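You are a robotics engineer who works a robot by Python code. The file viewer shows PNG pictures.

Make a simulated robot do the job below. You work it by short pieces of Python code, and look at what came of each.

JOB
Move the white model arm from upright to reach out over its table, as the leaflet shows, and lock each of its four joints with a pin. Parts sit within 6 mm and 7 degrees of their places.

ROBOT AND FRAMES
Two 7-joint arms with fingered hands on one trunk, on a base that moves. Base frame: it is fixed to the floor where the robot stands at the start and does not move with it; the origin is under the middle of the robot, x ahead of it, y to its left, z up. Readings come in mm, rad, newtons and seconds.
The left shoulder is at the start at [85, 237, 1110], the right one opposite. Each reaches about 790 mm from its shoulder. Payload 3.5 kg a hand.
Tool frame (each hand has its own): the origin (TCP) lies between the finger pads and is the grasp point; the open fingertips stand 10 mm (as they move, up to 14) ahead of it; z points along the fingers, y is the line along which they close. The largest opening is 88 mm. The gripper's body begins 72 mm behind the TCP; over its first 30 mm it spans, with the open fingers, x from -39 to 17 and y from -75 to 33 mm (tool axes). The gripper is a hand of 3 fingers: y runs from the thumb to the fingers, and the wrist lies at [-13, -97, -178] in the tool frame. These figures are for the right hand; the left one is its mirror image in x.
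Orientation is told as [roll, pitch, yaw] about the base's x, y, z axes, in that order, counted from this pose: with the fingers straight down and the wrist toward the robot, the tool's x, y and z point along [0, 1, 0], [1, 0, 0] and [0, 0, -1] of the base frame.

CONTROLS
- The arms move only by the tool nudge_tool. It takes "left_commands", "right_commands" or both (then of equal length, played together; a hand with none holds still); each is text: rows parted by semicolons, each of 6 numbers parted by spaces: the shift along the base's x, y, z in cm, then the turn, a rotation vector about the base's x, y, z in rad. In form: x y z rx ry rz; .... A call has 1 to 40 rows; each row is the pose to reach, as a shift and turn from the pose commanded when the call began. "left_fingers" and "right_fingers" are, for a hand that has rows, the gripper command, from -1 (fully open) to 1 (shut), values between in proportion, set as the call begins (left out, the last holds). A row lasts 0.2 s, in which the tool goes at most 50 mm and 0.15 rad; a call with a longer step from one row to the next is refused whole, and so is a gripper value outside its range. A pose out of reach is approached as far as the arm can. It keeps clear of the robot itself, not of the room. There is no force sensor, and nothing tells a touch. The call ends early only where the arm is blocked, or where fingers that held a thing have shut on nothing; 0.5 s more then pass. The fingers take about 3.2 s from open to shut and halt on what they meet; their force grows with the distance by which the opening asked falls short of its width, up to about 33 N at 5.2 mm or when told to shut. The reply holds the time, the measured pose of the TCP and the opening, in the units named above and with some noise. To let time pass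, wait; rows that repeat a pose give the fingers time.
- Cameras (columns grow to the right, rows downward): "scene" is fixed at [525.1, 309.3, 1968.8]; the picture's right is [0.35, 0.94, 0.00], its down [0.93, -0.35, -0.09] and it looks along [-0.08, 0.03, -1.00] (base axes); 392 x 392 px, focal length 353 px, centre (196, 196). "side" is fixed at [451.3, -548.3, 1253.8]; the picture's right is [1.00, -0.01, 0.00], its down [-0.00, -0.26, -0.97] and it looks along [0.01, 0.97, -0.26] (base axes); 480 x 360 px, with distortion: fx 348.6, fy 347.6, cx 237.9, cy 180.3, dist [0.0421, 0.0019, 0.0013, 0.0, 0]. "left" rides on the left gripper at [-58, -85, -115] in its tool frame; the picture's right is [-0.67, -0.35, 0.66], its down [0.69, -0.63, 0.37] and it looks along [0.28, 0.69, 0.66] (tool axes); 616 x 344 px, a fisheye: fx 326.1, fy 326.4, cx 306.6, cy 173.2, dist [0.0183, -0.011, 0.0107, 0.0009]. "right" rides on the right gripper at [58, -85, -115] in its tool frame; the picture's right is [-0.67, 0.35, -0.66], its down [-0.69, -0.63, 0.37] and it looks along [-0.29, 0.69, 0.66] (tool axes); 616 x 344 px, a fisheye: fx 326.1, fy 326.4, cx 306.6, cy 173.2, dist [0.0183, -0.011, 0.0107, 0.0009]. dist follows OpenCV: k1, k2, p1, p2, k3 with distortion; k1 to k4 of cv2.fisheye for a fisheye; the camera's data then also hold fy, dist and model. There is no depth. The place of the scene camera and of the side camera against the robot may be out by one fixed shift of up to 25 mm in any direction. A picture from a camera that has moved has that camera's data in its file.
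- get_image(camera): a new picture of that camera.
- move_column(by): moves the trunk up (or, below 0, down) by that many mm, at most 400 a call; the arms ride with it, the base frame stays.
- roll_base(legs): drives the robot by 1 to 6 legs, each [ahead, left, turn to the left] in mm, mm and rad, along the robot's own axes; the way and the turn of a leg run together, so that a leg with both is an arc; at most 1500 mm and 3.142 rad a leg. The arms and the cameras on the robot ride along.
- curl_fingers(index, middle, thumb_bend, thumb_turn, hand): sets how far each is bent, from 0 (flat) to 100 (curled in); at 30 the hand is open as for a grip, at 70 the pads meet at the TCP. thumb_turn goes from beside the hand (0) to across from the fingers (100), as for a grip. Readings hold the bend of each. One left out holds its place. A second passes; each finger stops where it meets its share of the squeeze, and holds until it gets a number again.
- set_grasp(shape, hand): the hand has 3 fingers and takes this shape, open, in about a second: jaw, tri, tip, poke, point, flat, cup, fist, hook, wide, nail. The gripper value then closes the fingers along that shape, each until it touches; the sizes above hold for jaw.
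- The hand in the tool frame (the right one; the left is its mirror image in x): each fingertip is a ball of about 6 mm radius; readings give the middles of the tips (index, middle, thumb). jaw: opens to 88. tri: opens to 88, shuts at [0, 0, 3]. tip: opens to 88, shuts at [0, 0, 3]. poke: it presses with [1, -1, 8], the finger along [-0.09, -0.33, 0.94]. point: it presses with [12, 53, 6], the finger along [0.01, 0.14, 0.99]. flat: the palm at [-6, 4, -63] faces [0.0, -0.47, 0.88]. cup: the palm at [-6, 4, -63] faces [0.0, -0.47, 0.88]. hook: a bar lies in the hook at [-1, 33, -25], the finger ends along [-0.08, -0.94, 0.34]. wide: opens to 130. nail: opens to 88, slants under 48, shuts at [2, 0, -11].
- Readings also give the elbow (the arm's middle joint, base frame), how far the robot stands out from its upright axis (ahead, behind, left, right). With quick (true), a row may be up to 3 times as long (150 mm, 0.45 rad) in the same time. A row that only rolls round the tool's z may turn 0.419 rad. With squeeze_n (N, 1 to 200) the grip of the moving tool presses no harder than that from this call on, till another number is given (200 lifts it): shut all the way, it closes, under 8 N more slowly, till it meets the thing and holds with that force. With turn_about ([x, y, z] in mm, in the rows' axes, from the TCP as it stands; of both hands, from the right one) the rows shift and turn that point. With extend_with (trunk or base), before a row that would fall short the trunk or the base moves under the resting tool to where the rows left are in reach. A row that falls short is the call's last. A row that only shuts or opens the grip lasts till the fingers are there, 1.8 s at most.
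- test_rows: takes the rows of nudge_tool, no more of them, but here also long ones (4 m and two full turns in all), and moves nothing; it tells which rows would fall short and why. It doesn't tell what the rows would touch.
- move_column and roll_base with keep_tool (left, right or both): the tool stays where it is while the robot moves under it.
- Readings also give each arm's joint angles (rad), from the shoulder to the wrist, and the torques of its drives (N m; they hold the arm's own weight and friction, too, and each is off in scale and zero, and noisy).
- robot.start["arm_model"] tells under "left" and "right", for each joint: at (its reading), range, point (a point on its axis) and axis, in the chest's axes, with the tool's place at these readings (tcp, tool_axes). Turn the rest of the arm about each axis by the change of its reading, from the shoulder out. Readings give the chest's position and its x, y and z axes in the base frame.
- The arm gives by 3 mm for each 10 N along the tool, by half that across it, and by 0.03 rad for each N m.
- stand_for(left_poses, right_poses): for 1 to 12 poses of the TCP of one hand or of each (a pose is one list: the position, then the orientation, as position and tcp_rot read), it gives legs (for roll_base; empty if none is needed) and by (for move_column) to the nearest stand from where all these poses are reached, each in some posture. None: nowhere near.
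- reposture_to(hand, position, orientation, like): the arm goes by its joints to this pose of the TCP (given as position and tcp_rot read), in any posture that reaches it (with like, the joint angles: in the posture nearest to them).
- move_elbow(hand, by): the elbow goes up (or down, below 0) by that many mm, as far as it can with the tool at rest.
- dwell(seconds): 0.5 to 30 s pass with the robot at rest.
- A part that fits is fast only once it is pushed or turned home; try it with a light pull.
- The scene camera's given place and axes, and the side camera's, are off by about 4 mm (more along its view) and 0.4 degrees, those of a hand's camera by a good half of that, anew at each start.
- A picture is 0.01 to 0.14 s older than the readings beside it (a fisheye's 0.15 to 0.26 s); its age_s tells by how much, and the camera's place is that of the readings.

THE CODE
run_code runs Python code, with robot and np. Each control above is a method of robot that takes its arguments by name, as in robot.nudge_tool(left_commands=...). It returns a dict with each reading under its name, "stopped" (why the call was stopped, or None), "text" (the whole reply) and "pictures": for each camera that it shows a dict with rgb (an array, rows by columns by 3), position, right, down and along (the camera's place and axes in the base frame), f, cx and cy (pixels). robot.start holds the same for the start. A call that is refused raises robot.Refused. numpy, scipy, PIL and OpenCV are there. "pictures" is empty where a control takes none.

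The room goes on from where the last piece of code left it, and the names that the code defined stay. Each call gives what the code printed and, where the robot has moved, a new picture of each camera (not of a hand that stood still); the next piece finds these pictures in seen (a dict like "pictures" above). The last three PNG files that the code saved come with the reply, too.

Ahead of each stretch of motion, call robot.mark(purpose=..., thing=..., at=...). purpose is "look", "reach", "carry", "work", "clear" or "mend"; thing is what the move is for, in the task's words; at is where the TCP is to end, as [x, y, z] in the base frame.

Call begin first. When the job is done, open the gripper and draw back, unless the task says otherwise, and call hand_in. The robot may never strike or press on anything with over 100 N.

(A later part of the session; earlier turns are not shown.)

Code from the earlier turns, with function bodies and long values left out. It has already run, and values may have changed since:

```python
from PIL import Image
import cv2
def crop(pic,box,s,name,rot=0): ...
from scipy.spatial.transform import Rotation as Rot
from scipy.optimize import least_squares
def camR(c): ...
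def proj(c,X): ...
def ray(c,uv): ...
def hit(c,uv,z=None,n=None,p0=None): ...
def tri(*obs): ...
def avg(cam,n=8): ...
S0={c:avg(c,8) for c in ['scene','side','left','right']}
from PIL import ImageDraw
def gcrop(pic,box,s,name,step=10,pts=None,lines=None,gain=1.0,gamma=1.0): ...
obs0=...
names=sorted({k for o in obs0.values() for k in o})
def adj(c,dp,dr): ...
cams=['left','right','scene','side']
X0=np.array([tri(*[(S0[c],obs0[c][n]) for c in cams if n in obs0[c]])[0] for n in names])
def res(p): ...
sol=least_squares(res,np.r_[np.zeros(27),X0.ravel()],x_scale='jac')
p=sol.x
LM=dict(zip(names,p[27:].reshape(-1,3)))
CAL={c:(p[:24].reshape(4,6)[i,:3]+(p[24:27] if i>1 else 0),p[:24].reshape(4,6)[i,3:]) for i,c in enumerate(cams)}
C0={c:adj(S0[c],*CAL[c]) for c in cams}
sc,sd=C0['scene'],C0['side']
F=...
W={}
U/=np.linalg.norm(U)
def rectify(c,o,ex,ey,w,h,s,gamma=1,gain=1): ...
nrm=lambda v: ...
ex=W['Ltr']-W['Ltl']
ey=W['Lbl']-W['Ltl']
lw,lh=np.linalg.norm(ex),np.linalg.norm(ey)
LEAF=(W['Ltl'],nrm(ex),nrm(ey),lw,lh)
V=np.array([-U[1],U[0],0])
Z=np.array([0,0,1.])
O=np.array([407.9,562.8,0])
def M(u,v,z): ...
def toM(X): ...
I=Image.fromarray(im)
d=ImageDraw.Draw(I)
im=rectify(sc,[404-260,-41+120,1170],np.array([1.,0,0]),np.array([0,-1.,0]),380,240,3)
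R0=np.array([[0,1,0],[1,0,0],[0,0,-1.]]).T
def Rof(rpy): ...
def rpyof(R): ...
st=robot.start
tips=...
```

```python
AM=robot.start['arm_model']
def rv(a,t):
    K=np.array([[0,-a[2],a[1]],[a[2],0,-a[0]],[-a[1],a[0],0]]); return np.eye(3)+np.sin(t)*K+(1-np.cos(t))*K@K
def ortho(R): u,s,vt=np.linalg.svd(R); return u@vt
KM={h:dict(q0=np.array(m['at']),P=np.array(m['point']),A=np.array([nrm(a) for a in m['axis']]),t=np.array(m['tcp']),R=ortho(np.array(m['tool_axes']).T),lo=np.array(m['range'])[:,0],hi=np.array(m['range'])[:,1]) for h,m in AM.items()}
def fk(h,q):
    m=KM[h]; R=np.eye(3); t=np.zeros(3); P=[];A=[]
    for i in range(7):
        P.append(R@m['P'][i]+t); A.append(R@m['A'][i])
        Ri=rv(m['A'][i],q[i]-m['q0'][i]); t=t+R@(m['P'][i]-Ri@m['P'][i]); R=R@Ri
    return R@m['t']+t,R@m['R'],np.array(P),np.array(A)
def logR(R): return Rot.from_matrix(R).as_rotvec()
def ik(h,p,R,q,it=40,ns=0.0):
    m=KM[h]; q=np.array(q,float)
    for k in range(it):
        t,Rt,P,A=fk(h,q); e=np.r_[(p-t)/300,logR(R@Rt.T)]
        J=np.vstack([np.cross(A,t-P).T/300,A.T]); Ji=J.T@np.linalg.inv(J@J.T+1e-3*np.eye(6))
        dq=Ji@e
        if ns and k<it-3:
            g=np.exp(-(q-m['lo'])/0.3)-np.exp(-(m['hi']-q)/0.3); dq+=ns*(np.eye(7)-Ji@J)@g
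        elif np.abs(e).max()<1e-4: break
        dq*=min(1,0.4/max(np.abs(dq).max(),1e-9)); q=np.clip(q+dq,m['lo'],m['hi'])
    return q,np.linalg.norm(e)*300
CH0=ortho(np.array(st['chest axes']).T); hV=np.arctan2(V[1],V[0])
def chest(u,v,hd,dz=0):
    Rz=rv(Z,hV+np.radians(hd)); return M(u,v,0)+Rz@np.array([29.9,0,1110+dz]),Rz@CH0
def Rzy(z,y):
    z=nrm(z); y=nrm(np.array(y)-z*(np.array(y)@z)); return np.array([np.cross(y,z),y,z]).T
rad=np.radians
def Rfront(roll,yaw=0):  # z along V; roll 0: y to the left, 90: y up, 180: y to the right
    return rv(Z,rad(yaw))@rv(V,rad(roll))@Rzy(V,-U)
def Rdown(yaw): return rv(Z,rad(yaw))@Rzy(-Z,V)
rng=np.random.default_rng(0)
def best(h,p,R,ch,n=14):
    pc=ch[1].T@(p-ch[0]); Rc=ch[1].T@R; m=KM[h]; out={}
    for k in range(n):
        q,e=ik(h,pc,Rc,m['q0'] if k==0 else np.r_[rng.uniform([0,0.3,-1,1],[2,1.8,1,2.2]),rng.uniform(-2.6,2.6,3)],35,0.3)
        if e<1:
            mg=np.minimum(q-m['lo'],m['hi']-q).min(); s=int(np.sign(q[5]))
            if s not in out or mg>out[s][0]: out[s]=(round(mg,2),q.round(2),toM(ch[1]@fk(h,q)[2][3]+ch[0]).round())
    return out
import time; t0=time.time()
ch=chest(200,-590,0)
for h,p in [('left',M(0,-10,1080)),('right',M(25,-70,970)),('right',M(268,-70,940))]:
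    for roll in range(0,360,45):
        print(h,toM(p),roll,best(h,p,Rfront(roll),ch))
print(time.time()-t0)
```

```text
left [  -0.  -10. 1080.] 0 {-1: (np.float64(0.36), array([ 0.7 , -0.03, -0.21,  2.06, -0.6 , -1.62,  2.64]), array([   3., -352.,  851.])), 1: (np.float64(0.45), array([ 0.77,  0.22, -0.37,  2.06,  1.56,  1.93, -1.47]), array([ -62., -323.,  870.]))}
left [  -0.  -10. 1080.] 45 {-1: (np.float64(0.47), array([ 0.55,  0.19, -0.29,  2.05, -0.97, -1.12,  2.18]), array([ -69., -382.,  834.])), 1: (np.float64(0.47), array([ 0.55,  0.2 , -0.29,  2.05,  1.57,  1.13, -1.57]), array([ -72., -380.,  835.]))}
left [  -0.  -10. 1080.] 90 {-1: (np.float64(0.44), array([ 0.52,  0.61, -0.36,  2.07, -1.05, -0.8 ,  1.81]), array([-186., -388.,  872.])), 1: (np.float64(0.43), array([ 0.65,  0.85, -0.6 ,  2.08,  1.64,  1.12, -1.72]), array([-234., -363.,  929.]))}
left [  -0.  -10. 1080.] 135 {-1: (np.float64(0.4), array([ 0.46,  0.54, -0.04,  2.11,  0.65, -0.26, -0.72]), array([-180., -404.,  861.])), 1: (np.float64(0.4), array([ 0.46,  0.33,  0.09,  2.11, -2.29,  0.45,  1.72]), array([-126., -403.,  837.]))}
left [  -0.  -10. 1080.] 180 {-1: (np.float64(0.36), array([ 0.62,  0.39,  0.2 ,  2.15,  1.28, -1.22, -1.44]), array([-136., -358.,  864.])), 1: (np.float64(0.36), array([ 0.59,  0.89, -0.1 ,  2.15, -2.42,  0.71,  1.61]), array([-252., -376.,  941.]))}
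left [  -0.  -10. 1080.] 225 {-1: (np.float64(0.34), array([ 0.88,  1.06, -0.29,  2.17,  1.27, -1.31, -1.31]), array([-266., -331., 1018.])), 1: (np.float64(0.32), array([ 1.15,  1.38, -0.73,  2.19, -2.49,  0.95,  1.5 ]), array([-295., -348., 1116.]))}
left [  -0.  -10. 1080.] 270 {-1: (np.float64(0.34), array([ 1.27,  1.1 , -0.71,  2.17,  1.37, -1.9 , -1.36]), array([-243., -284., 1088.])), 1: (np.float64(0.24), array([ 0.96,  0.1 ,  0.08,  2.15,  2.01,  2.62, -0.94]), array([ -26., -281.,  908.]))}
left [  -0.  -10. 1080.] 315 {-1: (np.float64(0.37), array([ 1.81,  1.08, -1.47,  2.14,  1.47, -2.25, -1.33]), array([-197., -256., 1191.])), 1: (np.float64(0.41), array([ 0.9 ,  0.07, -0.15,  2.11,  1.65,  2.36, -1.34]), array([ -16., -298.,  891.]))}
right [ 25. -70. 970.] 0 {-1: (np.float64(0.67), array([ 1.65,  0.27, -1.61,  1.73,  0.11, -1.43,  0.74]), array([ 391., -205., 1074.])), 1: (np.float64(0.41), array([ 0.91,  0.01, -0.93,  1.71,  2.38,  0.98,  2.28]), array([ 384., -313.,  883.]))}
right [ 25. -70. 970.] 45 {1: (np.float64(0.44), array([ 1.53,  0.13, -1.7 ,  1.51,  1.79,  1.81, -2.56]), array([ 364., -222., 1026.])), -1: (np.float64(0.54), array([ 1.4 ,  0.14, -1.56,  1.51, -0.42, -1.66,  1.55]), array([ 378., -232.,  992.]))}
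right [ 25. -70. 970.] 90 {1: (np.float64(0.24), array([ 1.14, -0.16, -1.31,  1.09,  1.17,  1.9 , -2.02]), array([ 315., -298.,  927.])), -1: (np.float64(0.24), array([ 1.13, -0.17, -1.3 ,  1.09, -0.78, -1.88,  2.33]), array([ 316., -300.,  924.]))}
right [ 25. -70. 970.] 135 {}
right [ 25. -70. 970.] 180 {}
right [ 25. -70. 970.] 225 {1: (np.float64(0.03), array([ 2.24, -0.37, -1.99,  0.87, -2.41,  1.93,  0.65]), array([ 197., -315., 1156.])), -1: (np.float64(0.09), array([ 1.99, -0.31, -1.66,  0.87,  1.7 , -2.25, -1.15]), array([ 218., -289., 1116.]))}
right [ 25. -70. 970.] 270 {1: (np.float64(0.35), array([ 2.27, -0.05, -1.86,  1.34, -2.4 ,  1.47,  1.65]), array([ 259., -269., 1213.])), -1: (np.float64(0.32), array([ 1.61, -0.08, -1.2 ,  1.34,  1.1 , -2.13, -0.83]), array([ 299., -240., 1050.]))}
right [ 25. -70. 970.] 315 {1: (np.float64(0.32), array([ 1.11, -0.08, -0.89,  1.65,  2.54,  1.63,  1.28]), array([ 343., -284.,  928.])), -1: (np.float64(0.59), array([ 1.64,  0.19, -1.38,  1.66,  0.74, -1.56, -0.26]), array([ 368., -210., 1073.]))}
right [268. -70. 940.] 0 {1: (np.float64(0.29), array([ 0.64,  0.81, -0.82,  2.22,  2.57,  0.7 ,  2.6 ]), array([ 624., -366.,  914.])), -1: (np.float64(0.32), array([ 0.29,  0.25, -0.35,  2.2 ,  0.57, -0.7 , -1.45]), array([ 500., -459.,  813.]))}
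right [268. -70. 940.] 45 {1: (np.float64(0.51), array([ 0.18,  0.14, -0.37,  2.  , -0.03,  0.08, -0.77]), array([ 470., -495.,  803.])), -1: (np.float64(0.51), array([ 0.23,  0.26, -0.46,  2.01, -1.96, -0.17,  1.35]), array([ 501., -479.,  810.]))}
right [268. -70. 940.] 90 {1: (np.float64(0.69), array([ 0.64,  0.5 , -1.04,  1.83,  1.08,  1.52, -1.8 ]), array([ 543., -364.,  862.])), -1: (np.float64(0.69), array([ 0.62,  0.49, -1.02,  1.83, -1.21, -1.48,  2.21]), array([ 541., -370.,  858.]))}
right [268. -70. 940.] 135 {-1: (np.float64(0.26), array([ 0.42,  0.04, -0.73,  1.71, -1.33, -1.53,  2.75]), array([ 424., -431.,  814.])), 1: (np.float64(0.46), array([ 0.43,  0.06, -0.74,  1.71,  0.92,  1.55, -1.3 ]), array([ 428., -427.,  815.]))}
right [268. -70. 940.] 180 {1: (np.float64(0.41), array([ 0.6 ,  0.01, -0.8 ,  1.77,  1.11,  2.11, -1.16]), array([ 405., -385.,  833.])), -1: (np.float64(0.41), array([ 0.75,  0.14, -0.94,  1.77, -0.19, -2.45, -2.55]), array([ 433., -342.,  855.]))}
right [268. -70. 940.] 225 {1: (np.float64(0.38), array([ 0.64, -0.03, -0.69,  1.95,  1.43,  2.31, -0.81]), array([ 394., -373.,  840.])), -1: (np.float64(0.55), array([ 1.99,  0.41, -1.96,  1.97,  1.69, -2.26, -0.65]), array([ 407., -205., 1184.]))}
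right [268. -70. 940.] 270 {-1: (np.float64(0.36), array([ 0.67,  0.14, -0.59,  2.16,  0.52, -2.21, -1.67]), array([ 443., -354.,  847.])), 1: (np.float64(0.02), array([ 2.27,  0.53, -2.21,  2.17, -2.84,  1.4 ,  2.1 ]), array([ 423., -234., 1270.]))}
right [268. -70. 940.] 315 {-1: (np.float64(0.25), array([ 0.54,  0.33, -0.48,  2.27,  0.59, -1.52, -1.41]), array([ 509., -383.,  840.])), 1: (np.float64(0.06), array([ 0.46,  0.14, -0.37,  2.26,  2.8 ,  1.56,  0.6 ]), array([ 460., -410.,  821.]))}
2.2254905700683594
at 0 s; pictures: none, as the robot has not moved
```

```python
from scipy.spatial.transform import Slerp
def Rlink(roll,pitch=0,yaw=0,flip=True):
    # grasp of a link that leans 'roll' deg from upright; hand pitched toward the link's root
    return rv(Z,rad(yaw))@rv(V,rad(roll))@rv(U,-rad(pitch))@Rzy(V,U if flip else -U)
def sim(h,ch,q,poses,verbose=True,ns=0.05):
    m=KM[h]; t,R,_,_=fk(h,q); worst=9; 
    for name,p,Rn in poses:
        pc=ch[1].T@(p-ch[0]); Rc=ch[1].T@Rn; w=logR(Rc@R.T); n=int(max(np.linalg.norm(pc-t)/40,np.linalg.norm(w)/0.15))+1; mg=9;em=0;s6=9
        for k in range(1,n+1):
            q,e=ik(h,t+(pc-t)*k/n,Rot.from_rotvec(w*k/n).as_matrix()@R,q,10,ns); mg=min(mg,np.minimum(q-m['lo'],m['hi']-q).min()); em=max(em,e); s6=min(s6,abs(q[5]))
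        t,R=pc,Rc; worst=min(worst,mg); P=fk(h,q)[2]
        if verbose: print('%-8s mg %.2f err %.1f'%(name,mg,em),q.round(2),'elb',toM(ch[1]@P[3]+ch[0]).round(),'wr',toM(ch[1]@P[5]+ch[0]).round())
    return worst
def Rpin(yaw,tilt): return rv(Z,rad(yaw))@rv(V,-rad(tilt))@Rzy(-Z,V)
print(toM(O+Rpin(90,18)[:,2]*100))
Lp=[('pre',M(-80,-50,1090),Rlink(0,40,-59)),('g',M(-8,-5,1040),Rlink(0,40,-59)),('turn',M(0,-10,1040),Rlink(0,40,0)),('back',M(0,-70,1090),Rlink(0,40,0)),('wait',M(-170,-70,1050),Rlink(0,40,0)),
('pre2',M(0,-80,1070),Rlink(0,15)),('g2',M(0,-10,1070),Rlink(0,15)),('sh',M(87,-10,1030),Rlink(50,15)),('back',M(100,-80,1050),Rlink(50,15)),('g3',M(205,-0,1130),Rlink(50,0)),('el',M(220,0,1020),Rlink(115,0)),('back',M(220,-80,1020),Rlink(115,0)),('wait',M(0,-100,1080),Rlink(20,0)),('g4',M(320,-10,975),Rlink(-65,0)),('wr',M(268,-10,940),Rlink(0,0))]
Rp=[('p1',M(475,-39,930),Rpin(60,18)),('p1',M(475,-39,860),Rpin(60,18)),('up',M(475,-39,950),Rpin(60,18)),('mid',M(60,-110,950),Rpin(65,18)),('b',M(-27,-34,885),Rpin(65,18)),('mid',M(60,-110,950),Rpin(65,18)),('p2',M(511,-39,860),Rpin(45,0)),('up',M(511,-39,950),Rpin(45,0)),('pre',M(17,-90,970),Rfront(45)),('s',M(17,-30,970),Rfront(45)),('e',M(145,-90,1055),Rfront(45)),('w',M(268,-90,977),Rfront(45))]
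for s in [(190,-620,5),(230,-620,15)]:
    ch=chest(*s); print(s)
    sim('left',ch,KM['left']['q0'],Lp); print(); sim('right',ch,KM['right']['q0'],Rp)
```

```text
[ -0.   30.9 -95.1]
(190, -620, 5)
pre      mg 0.00 err 135.6 [ 1.48  0.89 -0.46  0.82  2.86 -2.64 -1.29] elb [-222. -302. 1115.] wr [-249.  -38. 1223.]
g        mg 0.00 err 72.4 [ 1.5   0.56 -0.22  0.6   2.76 -2.58 -1.46] elb [-143. -265. 1092.] wr [-168.   12. 1164.]
turn     mg 0.29 err 0.0 [ 1.03  0.61 -0.14  1.73  1.59 -1.61 -0.76] elb [-194. -328.  971.] wr [ -97. -138. 1164.]
back     mg 0.55 err 0.0 [ 1.06  0.76 -0.13  1.96  1.74 -1.7  -0.5 ] elb [-228. -336.  999.] wr [ -97. -198. 1214.]
wait     mg 0.57 err 0.0 [ 0.78  0.91  0.19  1.73  2.03 -1.73 -0.97] elb [-283. -409.  980.] wr [-267. -198. 1174.]
pre2     mg 0.31 err 0.0 [ 0.73  0.52  0.02  2.21  1.32 -1.42 -0.96] elb [-192. -391.  898.] wr [ -97. -248. 1128.]
g2       mg 0.44 err 0.0 [ 0.86  0.48 -0.02  1.92  1.31 -1.32 -1.15] elb [-174. -357.  917.] wr [ -97. -178. 1128.]
sh       mg 0.58 err 0.0 [ 1.18  0.48 -0.56  1.86  1.07 -1.82 -1.01] elb [-140. -295.  983.] wr [  69. -178. 1142.]
back     mg 0.39 err 0.0 [ 1.19  0.49 -0.59  2.12  1.24 -2.13 -0.7 ] elb [-142. -294.  988.] wr [  82. -248. 1162.]
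g3       mg 0.49 err 0.0 [ 1.47  0.34 -0.64  1.67  1.03 -1.66 -1.13] elb [ -73. -257. 1053.] wr [ 152. -178. 1212.]
el       mg 0.58 err 0.0 [ 1.67  0.18 -1.18  1.36  1.17 -2.14 -1.35] elb [  -4. -254. 1085.] wr [ 272. -178. 1102.]
back     mg 0.27 err 0.0 [ 1.65  0.21 -1.21  1.67  1.52 -2.59 -0.88] elb [ -14. -253. 1082.] wr [ 272. -258. 1102.]
wait     mg 0.18 err 0.0 [ 0.76  1.04 -0.3   2.33  1.07 -0.97 -1.03] elb [-298. -422.  994.] wr [ -87. -278. 1125.]
g4       mg 0.00 err 39.9 [ 0.75 -0.4  -0.3   1.06  0.15  0.61 -1.29] elb [  83. -415.  879.] wr [ 242. -176.  879.]
wr       mg 0.00 err 3.4 [ 0.73 -0.11 -0.49  1.54  0.23 -0.51 -1.35] elb [   4. -400.  856.] wr [ 171. -188.  953.]

p1       mg 0.00 err 274.0 [ 1.7   1.57 -1.69  1.78 -1.45  0.64 -3.  ] elb [ 667. -357. 1192.] wr [ 537. -115. 1110.]
p1       mg 0.00 err 258.7 [ 1.46  1.5  -1.59  1.76 -1.57  0.5  -3.  ] elb [ 667. -344. 1156.] wr [ 536. -117. 1039.]
up       mg 0.00 err 277.8 [ 1.53  1.59 -1.42  1.78 -1.54  0.78 -3.  ] elb [ 674. -362. 1179.] wr [ 537. -114. 1130.]
mid      mg 0.00 err 215.9 [ 2.21  0.53 -1.89  1.7  -2.1   0.74 -2.52] elb [ 379. -240. 1257.] wr [ 130. -190. 1123.]
b        mg 0.00 err 7.1 [ 1.99  0.12 -1.89  0.95 -1.72  0.66 -3.  ] elb [ 280. -242. 1157.] wr [  43. -114. 1058.]
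mid      mg 0.19 err 0.0 [ 2.27  0.5  -1.97  1.7  -2.05  0.65 -2.46] elb [ 368. -249. 1272.] wr [ 130. -190. 1123.]
p2       mg 0.00 err 278.4 [ 1.12  1.46 -1.13  1.52 -1.41  0.85 -3.  ] elb [ 676. -352. 1114.] wr [ 592.  -87. 1042.]
up       mg 0.00 err 273.5 [ 1.13  1.51 -0.88  1.55 -1.54  1.14 -3.  ] elb [ 680. -361. 1131.] wr [ 592.  -87. 1132.]
pre      mg 0.00 err 307.5 [ 2.51 -0.4  -2.57  1.55 -2.86  1.95 -1.37] elb [ 154. -374. 1201.] wr [  70. -277.  944.]
s        mg 0.00 err 148.4 [ 2.36 -0.4  -2.57  1.38 -2.86  1.79 -1.36] elb [ 160. -354. 1172.] wr [  46. -267.  923.]
e        mg 0.00 err 138.2 [ 2.86 -0.4  -2.57  2.1  -2.86  1.94 -0.88] elb [ 146. -436. 1255.] wr [ 176. -321.  994.]
w        mg 0.00 err 230.0 [ 2.5  -0.4  -2.57  2.22 -2.86  2.26 -0.73] elb [ 154. -372. 1199.] wr [ 234. -373.  923.]
(230, -620, 15)
pre      mg 0.00 err 167.3 [ 1.64  0.54  0.1   0.43  2.86 -2.86 -0.71] elb [-150. -322. 1134.] wr [-257.  -67. 1214.]
g        mg 0.00 err 224.6 [ 1.62  0.33  0.38  0.43  2.86 -2.86 -0.7 ] elb [-102. -304. 1108.] wr [-185.  -34. 1165.]
turn     mg 0.12 err 13.9 [ 1.22 -0.03  0.39  1.5   1.36 -2.17 -1.  ] elb [ -26. -333.  965.] wr [ -97. -138. 1164.]
back     mg 0.41 err 0.0 [ 1.19  0.1   0.26  1.76  1.69 -2.37 -0.59] elb [ -64. -337.  965.] wr [ -97. -198. 1214.]
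wait     mg 0.53 err 0.0 [ 1.09  0.46  0.38  1.47  1.92 -2.26 -0.95] elb [-172. -377.  971.] wr [-267. -198. 1174.]
pre2     mg 0.45 err 0.0 [ 0.88  0.04  0.21  2.02  1.4  -1.8  -1.22] elb [ -56. -398.  887.] wr [ -97. -248. 1128.]
g2       mg 0.46 err 0.0 [ 1.01  0.07  0.2   1.71  1.32 -1.61 -1.41] elb [ -60. -370.  917.] wr [ -97. -178. 1128.]
sh       mg 0.50 err 0.0 [ 1.15  0.17 -0.39  1.7   0.95 -1.81 -1.35] elb [ -68. -345.  952.] wr [  69. -178. 1142.]
back     mg 0.52 err 0.0 [ 1.11  0.17 -0.42  1.99  1.1  -2.13 -1.07] elb [ -70. -353.  942.] wr [  82. -248. 1162.]
g3       mg 0.52 err 0.0 [ 1.45  0.12 -0.52  1.54  0.97 -1.6  -1.38] elb [ -33. -305. 1033.] wr [ 152. -178. 1212.]
el       mg 0.45 err 0.0 [ 1.65  0.05 -1.11  1.26  0.99 -1.98 -1.57] elb [  13. -297. 1072.] wr [ 272. -178. 1102.]
back     mg 0.41 err 0.0 [ 1.55  0.08 -1.1   1.63  1.23 -2.45 -1.21] elb [  -6. -301. 1046.] wr [ 272. -258. 1102.]
wait     mg 0.35 err 0.0 [ 0.85  0.75 -0.28  2.14  1.28 -1.07 -1.38] elb [-233. -454.  951.] wr [ -87. -278. 1125.]
g4       mg 0.03 err 0.0 [ 0.89 -0.37 -0.6   0.95  0.55  0.71 -1.41] elb [  88. -412.  898.] wr [ 268. -188.  893.]
wr       mg 0.09 err 0.0 [ 0.79 -0.17 -0.52  1.42  0.51 -0.46 -1.64] elb [  28. -422.  869.] wr [ 171. -188.  953.]

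p1       mg 0.00 err 197.0 [ 1.7   1.82 -1.75  1.99 -1.65  0.6  -3.  ] elb [ 694. -341. 1200.] wr [ 536. -120. 1107.]
p1       mg 0.00 err 163.7 [ 1.98  1.67 -2.32  1.95 -1.85  0.24 -3.  ] elb [ 672. -308. 1208.] wr [ 536. -124. 1034.]
up       mg 0.00 err 211.1 [ 2.26  1.81 -2.3   1.97 -1.57  0.59 -3.  ] elb [ 689. -344. 1220.] wr [ 536. -119. 1128.]
mid      mg 0.00 err 132.0 [ 2.18  0.64 -1.9   1.77 -2.2   0.85 -2.43] elb [ 384. -205. 1257.] wr [ 130. -190. 1123.]
b        mg 0.18 err 0.0 [ 1.97  0.27 -1.9   1.07 -1.89  0.71 -2.83] elb [ 292. -209. 1165.] wr [  43. -114. 1058.]
mid      mg 0.35 err 0.0 [ 2.23  0.62 -1.95  1.77 -2.17  0.8  -2.39] elb [ 378. -211. 1267.] wr [ 130. -190. 1123.]
p2       mg 0.00 err 239.3 [ 1.28  1.74 -1.52  1.75 -1.21  0.56 -3.  ] elb [ 694. -325. 1170.] wr [ 590.  -90. 1042.]
up       mg 0.00 err 232.1 [ 1.05  1.83 -1.01  1.78 -1.32  0.87 -3.  ] elb [ 703. -349. 1185.] wr [ 590.  -90. 1131.]
pre      mg 0.00 err 293.6 [ 2.45 -0.4  -2.57  1.58 -2.86  1.97 -1.45] elb [ 152. -375. 1190.] wr [  66. -310.  923.]
s        mg 0.00 err 154.9 [ 2.35 -0.4  -2.57  1.47 -2.86  1.84 -1.41] elb [ 154. -361. 1170.] wr [  51. -307.  907.]
e        mg 0.00 err 145.4 [ 2.81 -0.4  -2.57  2.17 -2.86  1.96 -0.95] elb [ 154. -437. 1249.] wr [ 188. -336.  982.]
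w        mg 0.00 err 215.3 [ 2.45 -0.4  -2.57  2.32 -2.86  2.31 -0.78] elb [ 152. -374. 1189.] wr [ 260. -386.  923.]
at 0 s; pictures: none, as the robot has not moved
```

```python
def rvb(a,t):
    K=np.array([[0,-a[2],a[1]],[a[2],0,-a[0]],[-a[1],a[0],0]]); return np.eye(3)+np.sin(t)[:,None,None]*K+(1-np.cos(t))[:,None,None]*(K@K)
def fkb(h,Q):
    m=KM[h]; n=len(Q); R=np.tile(np.eye(3),(n,1,1)); t=np.zeros((n,3)); P=[];A=[]
    for i in range(7):
        P.append(R@m['P'][i]+t); A.append(R@m['A'][i]); Ri=rvb(m['A'][i],Q[:,i]-m['q0'][i])
        t=t+np.einsum('nij,nj->ni',R,m['P'][i]-Ri@m['P'][i]); R=R@Ri
    return R@m['t']+t,R@m['R'],np.stack(P,1),np.stack(A,1)
def sols(h,p,R,ch,q3s=np.array([0,-0.4,-0.8,-1.2,-1.6,-2.0])):
    m=KM[h]; pc=ch[1].T@(p-ch[0]); Rc=ch[1].T@R
    Q=np.array([[0.6-0.5*a,0.5,a,1.7,b,c,d] for a in q3s for b in (-2,0,2) for c in(-1.4,1.4) for d in (-1.5,1.5)],float); fr=[0,1,3,4,5,6]
    for k in range(30):
        t,Rt,P,A=fkb(h,Q); e=np.c_[(pc-t)/300,Rot.from_matrix(Rc@Rt.transpose(0,2,1)).as_rotvec()]
        J=np.concatenate([np.cross(A,t[:,None]-P)/300,A],2).transpose(0,2,1)[:,:,fr]
        dq=np.linalg.solve(J.transpose(0,2,1)@J+1e-3*np.eye(6),(J.transpose(0,2,1)@e[...,None]))[...,0]
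        Q[:,fr]+=dq*np.minimum(1,0.5/np.abs(dq).max(1,keepdims=True).clip(1e-9))
    Q=(Q+np.pi)%(2*np.pi)-np.pi; ok=(np.linalg.norm(e,axis=1)<0.005)&(Q[:,3]>0)&(np.abs(Q[:,1])<2.2); out={}
    for q,PP in zip(Q[ok],P[ok]):
        mg=np.minimum(q-m['lo'],m['hi']-q).min(); k=(int(np.sign(q[5])),round(float(q[2]),2))
        if k not in out or mg>out[k][0]: out[k]=(mg,q,ch[1]@PP[3]+ch[0])
    return out
def table(h,ch,poses,br,q3s=np.array([-0.4,-0.8,-1.2,-1.6,-2.0])):
    for n,p,R in poses:
        o=sols(h,p,R,ch,q3s); s='%-7s'%n
        for a in q3s:
            r=o.get((br,round(float(a),2)))
            s+='| %s%4.1f %3.1f %4.1f %4.1f %4.1f '%(' ' if r[0]>0.15 else '!',r[1][1],*r[1][3:]) if r else '|'+' '*26
        print(s)
ch=chest(190,-620,5)
Lp=[('pre',M(-80,-50,1070),Rlink(0,0,-59,False)),('g',M(-8,-5,1070),Rlink(0,0,-59,False)),('turn',M(0,-10,1070),Rlink(0,0,0,False)),('back',M(0,-60,1070),Rlink(0,0,0,False)),
('g30',M(-8,-5,1050),Rlink(0,30,-59,False)),('t30',M(0,-10,1050),Rlink(0,30,0,False)),
('waitD',M(-150,-90,1000),Rdown(-40)),('waitN',M(-170,-70,1000),Rlink(0,40,-70,False)),
('sh',M(87,-10,1030),Rfront(50)),('g3',M(205,0,1130),Rfront(50)),('el',M(220,0,1020),Rfront(115)),('g4',M(320,-10,975),Rfront(115)),('wr',M(268,-10,940),Rfront(180)),
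('f0',M(0,-10,1070),Rfront(180)),('fsh',M(87,-10,1030),Rfront(230)),('fg3',M(205,0,1130),Rfront(230)),('fel',M(220,0,1020),Rfront(295)),('fg4',M(320,-10,975),Rfront(295)),('fwr',M(268,-10,940),Rfront(360))]
Rp=[('p1',M(475,-39,860),Rpin(0,18)),('p1y',M(475,-39,860),Rpin(30,18)),('p4',M(582,-39,860),Rpin(0,0)),('p4y',M(582,-39,860),Rpin(30,0)),('b',M(-32,-36,885),Rpin(65,18))]+[(n+str(r),p,Rfront(r)) for r in (-45,0,45,90) for n,p in [('s',M(17,-30,970)),('e',M(145,-90,1055)),('w',M(268,-90,977))]]
for br in(-1,1):
    print('left',br); table('left',ch,Lp,br); print('right',br); table('right',ch,Rp,br)
```

```text
1 |  -0.0 1.3  0.7 -2.2 -1.6 |   0.2 1.4  1.2 -2.1 -1.3 |   0.2 1.4  1.4 -1.8 -1.2 |   0.2 1.4  1.6 -1.4 -1.2 
fg4    | !-0.5 0.8 -0.1 -1.8 -1.9 | !-0.3 0.8  0.5 -1.9 -1.7 |  -0.2 0.8  1.0 -1.9 -1.5 |  -0.2 0.8  1.4 -1.7 -1.3 |  -0.2 0.8  1.7 -1.5 -1.3 
fwr    | !-0.6 0.5 -0.8 -1.9 -2.5 | !-0.5 0.5 -0.3 -2.0 -2.3 | !-0.4 0.5  0.3 -2.1 -2.2 | !-0.4 0.5  0.8 -2.2 -2.0 | !-0.4 0.5  1.3 -2.1 -2.0 
right -1
p1     |   0.9 1.9  1.1 -1.9  1.2 |   1.2 1.9  1.2 -1.7  1.4 |   1.3 1.9  1.2 -1.5  1.5 |   1.3 1.9  1.2 -1.4  1.6 |   1.3 1.9  1.1 -1.2  1.7 
p1y    |   1.1 1.9  1.2 -1.4  0.6 |   1.3 1.9  1.2 -1.1  0.7 |   1.4 1.9  1.1 -0.9  0.8 |   1.5 1.9  1.1 -0.8  0.9 |   1.4 1.9  1.0 -0.7  1.0 
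p4     |   1.4 1.7  1.4 -1.1  0.9 |   1.5 1.7  1.4 -0.9  0.9 |   1.6 1.7  1.4 -0.8  1.0 |   1.6 1.7  1.4 -0.7  1.0 |   1.6 1.7  1.3 -0.5  1.1 
p4y    |   1.4 1.5  1.9 -1.1 -0.0 |   1.5 1.5  2.0 -0.8 -0.1 |   1.6 1.5  2.1 -0.7 -0.2 |   1.6 1.5  2.3 -0.6 -0.3 |   1.6 1.5  2.5 -0.5 -0.5 
b      |  -0.2 0.9  0.7 -1.4  0.1 |  -0.0 0.9  1.0 -1.3  0.3 |   0.1 0.9  1.3 -1.1  0.4 |   0.1 0.9  1.5 -0.9  0.5 |   0.1 0.9  1.9 -0.6  0.4 
s-45   | !-0.3 1.5  0.1 -1.4 -1.5 |   0.1 1.5  0.4 -1.5 -1.0 |   0.3 1.5  0.6 -1.4 -0.5 |   0.3 1.5  0.8 -1.3 -0.2 |   0.3 1.5  0.8 -1.0  0.2 
e-45   |  -0.1 2.1  0.6 -2.1 -1.2 |   0.5 2.2  0.9 -1.9 -0.6 |   0.8 2.2  1.0 -1.7 -0.3 |   0.8 2.2  1.0 -1.4 -0.0 |   0.7 2.2  0.9 -1.2  0.2 
w-45   | ! 0.5 2.4  0.7 -1.7 -1.2 | ! 1.0 2.4  0.7 -1.5 -0.7 | ! 1.1 2.4  0.6 -1.3 -0.4 | ! 1.2 2.4  0.5 -1.3 -0.2 | ! 1.1 2.4  0.4 -1.2  0.1 
s0     | !-0.3 1.6 -0.1 -0.6 -1.2 |   0.1 1.6 -0.2 -0.8 -0.4 |   0.3 1.6 -0.1 -1.1  0.2 |   0.4 1.6  0.0 -1.2  0.7 |   0.3 1.6  0.2 -1.4  1.2 
e0     |  -0.0 2.2  0.3 -1.2 -1.1 |   0.6 2.2  0.2 -1.3 -0.2 |   0.8 2.3  0.2 -1.3  0.3 |   0.9 2.3  0.2 -1.4  0.7 |   0.8 2.3  0.3 -1.5  1.2 
w0     |   0.6 2.3  0.3 -0.7 -0.8 |   1.0 2.3 -0.1 -0.8  0.0 |   1.2 2.3 -0.3 -1.0  0.5 |   1.2 2.4 -0.3 -1.1  0.8 |   1.2 2.3 -0.3 -1.3  1.0 
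s45    | !-0.3 1.4 -2.2 -0.3  1.3 |  -0.0 1.4 -1.3 -0.8  1.1 |   0.2 1.4 -0.8 -1.2  1.3 |   0.2 1.4 -0.4 -1.6  1.7 |   0.2 1.4  0.1 -1.9  2.1 
e45    |  -0.2 2.1 -0.2 -0.4 -0.7 |   0.4 2.1 -0.7 -1.0  0.6 |   0.7 2.1 -0.5 -1.4  1.2 |   0.7 2.1 -0.2 -1.8  1.6 |   0.6 2.1  0.2 -2.2  2.1 
w45    |   0.4 2.2 -1.2 -0.3  0.7 |   0.8 2.2 -1.1 -0.9  1.2 |   1.0 2.2 -0.9 -1.3  1.5 |   1.1 2.2 -0.7 -1.6  1.7 |   1.0 2.2 -0.4 -2.0  2.0 
s90    | !-0.4 0.9 -2.0 -1.2  2.3 |  -0.2 0.9 -1.4 -1.5  2.3 |  -0.1 0.9 -0.8 -1.8  2.4 |  -0.0 0.9 -0.2 -2.1  2.7 | !-0.1 0.9  0.5 -2.4  3.1 
e90    | !-0.4 1.9 -2.4 -0.4  1.9 |   0.1 1.9 -1.2 -1.2  1.7 |   0.4 1.9 -0.6 -1.9  2.0 |   0.5 1.9  0.1 -2.6  2.7 |                          
w90    |   0.1 2.0 -2.0 -0.7  2.1 |   0.5 2.0 -1.3 -1.3  2.0 |   0.7 2.0 -0.8 -1.8  2.3 |   0.8 2.0 -0.3 -2.4  2.7 |                          
left 1
pre    | ! 1.2 2.0 -3.0  0.3 -0.6 |   1.5 2.0  2.6  0.4  0.3 |   1.5 2.0  2.3  0.5  0.6 |   1.6 2.0  2.1  0.6  0.8 |   1.5 2.0  2.0  0.7  0.9 
g      | ! 0.9 1.9 -2.9  0.6 -1.1 | ! 1.2 1.9  2.9  0.5 -0.3 |   1.3 1.9  2.6  0.6  0.2 |   1.3 1.9  2.4  0.7  0.5 |   1.3 1.9  2.3  0.8  0.7 
turn   |   0.1 1.8  1.6  1.8 -1.3 |   0.5 1.8  1.7  2.3 -1.2 |   0.7 1.9  1.9  2.6 -1.1 |   0.8 1.9  2.2  2.6 -0.7 | ! 0.7 1.9  2.8  2.4 -0.2 
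back   |   0.0 2.0  1.5  1.8 -1.4 |   0.5 2.0  1.5  2.5 -1.5 |                          |                          |   0.7 2.1  2.5  2.7 -0.4 
g30    | ! 0.9 1.9 -2.7  1.2 -1.7 |   1.2 1.9 -2.6  0.9 -1.3 |   1.3 1.9 -2.6  0.7 -1.0 | ! 1.3 1.9 -2.7  0.6 -0.7 | ! 1.3 1.9 -2.9  0.5 -0.3 
t30    |   0.2 1.8  1.6  2.5 -2.1 | ! 0.6 1.8  1.8  2.9 -1.9 |   0.8 1.8  2.5  2.7 -1.3 | ! 0.8 1.8  3.0  2.3 -0.7 | ! 0.7 1.8 -2.8  1.9 -0.3 
waitD  |   1.2 1.7 -2.0  1.6  2.4 |   1.4 1.7 -1.7  1.3  2.5 |   1.5 1.7 -1.5  1.1  2.5 |   1.5 1.7 -1.3  1.0  2.5 |   1.5 1.7 -1.1  0.8  2.4 
waitN  |   1.5 1.8 -1.7  0.7 -2.4 |   1.6 1.8 -1.4  0.5 -2.4 |   1.7 1.8 -1.3  0.4 -2.4 |   1.7 1.8 -1.0  0.3 -2.6 |   1.7 1.8 -0.7  0.2 -2.8 
sh     |  -0.1 1.6  1.1  1.0 -1.3 |   0.3 1.6  1.3  1.6 -1.4 |   0.5 1.6  1.4  2.1 -1.5 |   0.5 1.6  1.5  2.6 -1.6 | ! 0.4 1.6  1.5  3.1 -1.7 
g3     | !-0.3 1.4  1.1  1.2 -1.5 |  -0.0 1.4  1.4  1.8 -1.7 |   0.2 1.4  1.6  2.2 -1.7 |   0.2 1.4  1.8  2.6 -1.6 |   0.2 1.4  2.4  2.6 -1.3 
el     |  -0.2 1.5  0.8  0.3 -1.6 |   0.2 1.5  1.4  0.8 -2.0 |   0.4 1.5  1.6  1.3 -2.0 |   0.4 1.5  1.7  1.6 -2.0 |   0.3 1.5  1.9  2.0 -1.9 
g4     | !-0.4 1.1  0.4  0.7 -1.4 |  -0.2 1.1  1.0  0.9 -1.8 |  -0.0 1.1  1.4  1.3 -1.9 |   0.0 1.1  1.7  1.6 -2.0 |  -0.0 1.1  2.0  1.9 -1.9 
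wr     | !-0.2 1.5 -3.1  0.5  1.3 | ! 0.2 1.5  2.7  0.6  2.3 | ! 0.4 1.6  2.4  0.7  3.0 | ! 0.4 1.6  2.4  1.0 -2.9 |   0.3 1.6  2.4  1.2 -2.6 
f0     |   0.9 2.0 -2.4  0.5  1.7 | ! 1.2 2.0 -3.0  0.3  2.7 |   1.3 2.0  2.6  0.3 -2.8 |   1.3 2.0  2.2  0.5 -2.3 |   1.3 2.0  2.0  0.7 -2.1 
fsh    | ! 0.4 1.9  3.1  1.6  0.7 | ! 0.8 2.0 -2.9  1.3  1.3 | ! 1.0 2.0 -2.8  1.0  1.7 | ! 1.0 2.0 -2.8  0.9  2.1 | ! 0.9 2.0 -2.9  0.7  2.5 
fg3    | ! 0.1 1.7  2.9  1.8  0.7 | ! 0.5 1.7 -3.0  1.5  1.2 |   0.6 1.7 -2.7  1.2  1.6 |   0.7 1.7 -2.5  0.9  2.0 |   0.6 1.7 -2.4  0.6  2.4 
fel    | !-0.3 1.3  1.9  2.0 -0.4 |  -0.0 1.3  2.3  2.2 -0.1 | ! 0.2 1.4  2.9  2.1  0.3 | ! 0.2 1.4 -2.9  1.8  0.8 |   0.2 1.4 -2.3  1.4  1.1 
fg4    | !-0.5 0.8  1.9  1.8  0.1 | !-0.3 0.8  2.4  1.9  0.2 | !-0.2 0.8  2.9  1.9  0.5 | !-0.2 0.8 -2.8  1.7  0.7 |  -0.2 0.8 -2.3  1.5  1.0 
fwr    | !-0.6 0.5  1.2  1.9 -0.5 | !-0.5 0.5  1.5  2.0 -0.5 | !-0.4 0.5  2.0  2.1 -0.5 | !-0.4 0.5  2.4  2.2 -0.4 | !-0.4 0.5  3.0  2.1 -0.3 
right 1
p1     | ! 0.9 1.9  3.0  1.9  3.1 | ! 1.2 1.9 -3.0  1.7 -2.8 | ! 1.3 1.9 -2.8  1.5 -2.5 | ! 1.3 1.9 -2.7  1.4 -2.3 |   1.3 1.9 -2.6  1.2 -2.1 
p1y    | ! 1.1 1.9 -2.7  1.4  2.9 | ! 1.3 1.9 -2.6  1.1 -3.1 |   1.4 1.9 -2.5  0.9 -2.8 |   1.5 1.9 -2.5  0.8 -2.7 |   1.4 1.9 -2.5  0.7 -2.5 
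p4     | ! 1.4 1.7 -2.4  1.1 -2.9 |   1.5 1.7 -2.2  0.9 -2.7 |   1.6 1.7 -2.2  0.8 -2.6 |   1.6 1.7 -2.1  0.7 -2.5 |   1.6 1.7 -2.1  0.5 -2.4 
p4y    |   1.4 1.5 -1.8  1.1  2.5 |   1.5 1.5 -1.6  0.8  2.6 |   1.6 1.5 -1.4  0.7  2.6 |   1.6 1.5 -1.2  0.6  2.5 |   1.6 1.5 -0.9  0.5  2.4 
b      | !-0.2 0.9  3.0  1.4  2.5 | !-0.0 0.9 -2.9  1.3  2.7 | ! 0.1 0.9 -2.5  1.1  3.0 | ! 0.1 0.9 -2.0  0.9 -3.1 | ! 0.1 0.9 -1.6  0.6 -3.0 
s-45   | !-0.3 1.5  2.4  1.4  0.9 |   0.1 1.5  2.7  1.5  1.3 | ! 0.3 1.5  3.0  1.4  1.8 | ! 0.3 1.5 -3.1  1.3  2.3 | ! 0.3 1.5 -2.9  1.0  2.7 
e-45   |  -0.1 2.1  2.4  2.1  0.5 | ! 0.5 2.2  2.8  1.9  1.3 | ! 0.8 2.2  3.1  1.7  1.8 | ! 0.8 2.2 -3.0  1.4  2.3 | ! 0.7 2.2 -2.9  1.2  2.7 
w-45   | ! 0.5 2.4  2.9  1.7  0.9 | ! 1.0 2.4  3.0  1.5  1.6 | ! 1.1 2.4  3.0  1.3  2.0 | ! 1.2 2.4  3.0  1.3  2.3 | ! 1.1 2.4  2.9  1.2  2.6 
s0     | !-0.3 1.6  2.7  0.6  1.6 |   0.1 1.6  2.5  0.8  2.3 |   0.3 1.6  2.4  1.1  2.8 | ! 0.4 1.6  2.5  1.2 -3.1 |   0.3 1.6  2.6  1.4 -2.7 
e0     | !-0.0 2.2  2.8  1.2  1.4 |   0.6 2.2  2.7  1.3  2.2 |   0.8 2.3  2.6  1.3  2.7 | ! 0.9 2.3  2.5  1.4  3.1 | ! 0.8 2.3  2.5  1.5 -2.9 
w0     | ! 0.6 2.3  3.1  0.7  1.9 |   1.0 2.3  2.6  0.8  2.7 | ! 1.2 2.3  2.3  1.0  3.1 | ! 1.2 2.4  2.2  1.1 -3.0 |   1.2 2.3  2.1  1.3 -2.8 
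s45    | !-0.3 1.4  0.8  0.3 -2.0 |  -0.0 1.4  1.4  0.8 -2.4 |   0.2 1.4  1.6  1.2 -2.5 |   0.2 1.4  1.8  1.6 -2.4 |   0.2 1.4  2.1  1.9 -2.3 
e45    | !-0.2 2.1  2.8  0.4  2.3 | ! 0.4 2.1  2.0  1.0 -3.0 |   0.7 2.1  1.8  1.4 -2.8 |   0.7 2.1  1.8  1.8 -2.7 |   0.6 2.1  1.8  2.2 -2.6 
w45    |   0.4 2.2  1.8  0.3 -2.5 |   0.8 2.2  1.6  0.9 -2.4 |   1.0 2.2  1.6  1.3 -2.4 |   1.1 2.2  1.5  1.6 -2.4 |   1.0 2.2  1.4  2.0 -2.4 
s90    | !-0.4 0.9  0.4  1.2 -1.5 |  -0.2 0.9  0.9  1.5 -1.7 |  -0.1 0.9  1.2  1.8 -1.8 |  -0.0 0.9  1.5  2.1 -1.9 |  -0.1 0.9  1.9  2.4 -1.8 
e90    | !-0.4 1.9  0.6  0.4 -1.4 |   0.1 1.9  1.2  1.2 -2.2 |   0.4 1.9  1.3  1.9 -2.3 |   0.5 1.9  1.2  2.6 -2.6 |                          
w90    |   0.1 2.0  0.8  0.7 -1.4 |   0.5 2.0  1.2  1.3 -1.8 |   0.7 2.0  1.2  1.8 -2.0 |   0.8 2.0  1.1  2.4 -2.2 |
at 0 s; pictures: none, as the robot has not moved
```

```python
table('left',ch,Lp,-1)
Lq=[('fg0',M(-8,-5,1060),Rlink(0,0,-59)),('fg30',M(-8,-5,1050),Rlink(0,30,-59)),('top_a',M(-8,-5,1335),Rdown(31)),('top_b',M(0,-9,1335),Rdown(90)),('topf_a',M(-8,-5,1335),Rdown(-149)),('topf_b',M(0,-9,1335),Rdown(-90))]
for s in [(190,-620,5),(150,-560,-10),(200,-560,-23)]:
    print(s); table('left',chest(*s),Lq,-1,np.array([0.4,0,-0.4,-0.8,-1.2]))
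```

```text
pre    |   1.2 2.0  0.3 -0.3  2.7 |   1.5 2.0 -0.4 -0.4 -2.7 |   1.5 2.0 -0.6 -0.5 -2.3 |   1.6 2.0 -0.7 -0.6 -2.0 |   1.5 2.0 -0.7 -0.7 -1.9 
g      |   0.9 1.9  0.5 -0.6  2.4 | ! 1.2 1.9  0.1 -0.5  3.1 |   1.3 1.9 -0.2 -0.6 -2.6 |   1.3 1.9 -0.4 -0.7 -2.3 |   1.3 1.9 -0.5 -0.8 -2.0 
turn   | ! 0.1 1.8 -0.4 -1.8  2.9 |   0.5 1.8  0.3 -2.3 -2.7 |   0.7 1.9  0.9 -2.6 -2.1 |   0.8 1.9  1.3 -2.6 -1.7 |   0.7 1.9  1.4 -2.4 -1.5 
back   |   0.0 2.0 -0.5 -1.8  2.8 |   0.5 2.0  0.3 -2.5 -2.6 |                          |                          |   0.7 2.1  1.7 -2.7 -1.2 
g30    |   0.9 1.9  1.1 -1.2  2.1 |   1.2 1.9  1.0 -0.9  2.3 |   1.3 1.9  0.9 -0.7  2.5 |   1.3 1.9  0.7 -0.6  2.8 | ! 1.3 1.9  0.5 -0.5  3.1 
t30    | ! 0.2 1.8  0.4 -2.5  3.1 | ! 0.6 1.8  1.3 -2.9 -2.4 |   0.8 1.8  1.5 -2.7 -2.2 |   0.8 1.8  1.6 -2.3 -2.2 |   0.7 1.8  1.6 -1.9 -2.2 
waitD  |   1.2 1.7  2.1 -1.6  0.2 |   1.4 1.7  2.1 -1.3  0.1 |   1.5 1.7  2.2 -1.1 -0.0 |   1.5 1.7  2.3 -1.0 -0.1 |   1.5 1.7  2.5 -0.8 -0.3 
waitN  |   1.5 1.8  1.8 -0.7  1.1 |   1.6 1.8  1.9 -0.5  1.0 |   1.7 1.8  2.1 -0.4  0.9 |   1.7 1.8  2.2 -0.3  0.7 |   1.7 1.8  2.5 -0.2  0.4 
sh     |  -0.1 1.6 -1.5 -1.0  2.4 |   0.3 1.6 -0.8 -1.6  2.7 | ! 0.5 1.6 -0.2 -2.1  3.1 |   0.5 1.6  0.4 -2.6 -2.6 | ! 0.4 1.6  1.4 -3.1 -1.8 
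g3     | !-0.3 1.4 -1.3 -1.2  2.3 |  -0.0 1.4 -0.7 -1.8  2.6 | ! 0.2 1.4  0.0 -2.2  3.0 |   0.2 1.4  0.8 -2.6 -2.7 |   0.2 1.4  1.3 -2.6 -2.3 
el     |  -0.2 1.5 -2.1 -0.3  1.7 |   0.2 1.5 -1.3 -0.8  1.6 |   0.4 1.5 -0.9 -1.3  1.8 |   0.4 1.5 -0.4 -1.6  2.1 |   0.3 1.5  0.0 -2.0  2.5 
g4     | !-0.4 1.1 -2.4 -0.7  2.0 |  -0.2 1.1 -1.6 -0.9  1.8 |  -0.0 1.1 -1.0 -1.3  1.9 |   0.0 1.1 -0.5 -1.6  2.2 |  -0.0 1.1  0.1 -1.9  2.5 
wr     |  -0.2 1.5  0.3 -0.5 -1.6 |   0.2 1.5 -0.1 -0.6 -0.5 |   0.4 1.6 -0.3 -0.7  0.2 |   0.4 1.6 -0.3 -1.0  0.7 |   0.3 1.6 -0.1 -1.2  1.2 
f0     |   0.9 2.0  1.0 -0.5 -1.1 |   1.2 2.0  0.3 -0.3 -0.3 |   1.3 2.0 -0.4 -0.3  0.6 |   1.3 2.0 -0.7 -0.5  1.0 |   1.3 2.0 -0.8 -0.7  1.4 
fsh    |   0.4 1.9  0.9 -1.6 -1.5 |   0.8 2.0  1.0 -1.3 -1.2 |   1.0 2.0  0.9 -1.0 -0.9 |   1.0 2.0  0.8 -0.9 -0.6 |   0.9 2.0  0.6 -0.7 -0.3 
fg3    |   0.1 1.7  0.9 -1.8 -1.3 |   0.5 1.7  1.1 -1.5 -1.0 |   0.6 1.7  1.2 -1.2 -0.8 |   0.7 1.7  1.2 -0.9 -0.7 |   0.6 1.7  1.1 -0.6 -0.5 
fel    | !-0.3 1.3  0.1 -2.0 -2.1 |  -0.0 1.3  0.7 -2.2 -1.6 |   0.2 1.4  1.2 -2.1 -1.3 |   0.2 1.4  1.4 -1.8 -1.2 |   0.2 1.4  1.6 -1.4 -1.2 
fg4    | !-0.5 0.8 -0.1 -1.8 -1.9 | !-0.3 0.8  0.5 -1.9 -1.7 |  -0.2 0.8  1.0 -1.9 -1.5 |  -0.2 0.8  1.4 -1.7 -1.3 |  -0.2 0.8  1.7 -1.5 -1.3 
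fwr    | !-0.6 0.5 -0.8 -1.9 -2.5 | !-0.5 0.5 -0.3 -2.0 -2.3 | !-0.4 0.5  0.3 -2.1 -2.2 | !-0.4 0.5  0.8 -2.2 -2.0 | !-0.4 0.5  1.3 -2.1 -2.0 
(190, -620, 5)
fg0    |   0.4 0.8  2.7 -2.5 -1.8 | ! 0.5 0.8  2.9 -2.2 -2.0 | ! 0.7 0.8  3.1 -2.0 -2.3 | ! 0.8 0.8 -2.9 -1.9 -2.5 |   0.9 0.8 -2.6 -1.9 -2.6 
fg30   |                          |   0.5 0.7  2.7 -2.6 -1.5 | ! 0.7 0.7  2.9 -2.3 -1.7 | ! 0.8 0.7  3.1 -2.1 -1.9 | ! 0.8 0.7 -2.9 -2.0 -2.1 
top_a  |                          |                          |                          |                          |                          
top_b  |                          |                          |                          |                          |                          
topf_a |                          |                          |                          |                          |                          
topf_b |                          |                          |                          |                          |                          
(150, -560, -10)
fg0    | ! 0.6 1.6  2.7 -2.0 -1.8 | ! 1.0 1.6  3.0 -1.6 -2.3 | ! 1.3 1.6 -3.0 -1.4 -2.7 | ! 1.5 1.6 -2.7 -1.4 -2.9 | ! 1.6 1.6 -2.5 -1.4 -3.0 
fg30   | ! 0.6 1.6  2.9 -2.7 -0.9 | ! 1.0 1.6  2.8 -2.0 -1.5 | ! 1.3 1.6  3.0 -1.6 -1.9 | ! 1.5 1.6 -3.1 -1.5 -2.1 | ! 1.6 1.6 -3.0 -1.4 -2.3 
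top_a  |                          |                          |                          |                          |                          
top_b  |                          |                          |                          |                          |                          
topf_a |                          |                          |                          |                          |                          
topf_b |                          |                          |                          |                          | ! 1.0 0.5 -2.9 -2.7  0.3 
(200, -560, -23)
fg0    | ! 1.4 1.6 -2.8 -1.6 -2.6 |                          | ! 2.1 1.6 -1.8 -1.9  3.1 | ! 2.0 1.6 -2.0 -1.8  3.1 | ! 2.0 1.6 -2.1 -1.8 -3.1 
fg30   |                          |                          |                          |   2.1 1.6 -2.6 -1.6 -2.6 |   2.0 1.6 -2.6 -1.6 -2.5 
top_a  |                          |                          |                          |                          |                          
top_b  |                          |                          |                          |                          |                          
topf_a |                          |                          |                          |                          |                          
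topf_b |                          |                          |                          |                          | ! 1.4 0.8 -2.5 -3.1  0.8
at 0 s; pictures: none, as the robot has not moved
```

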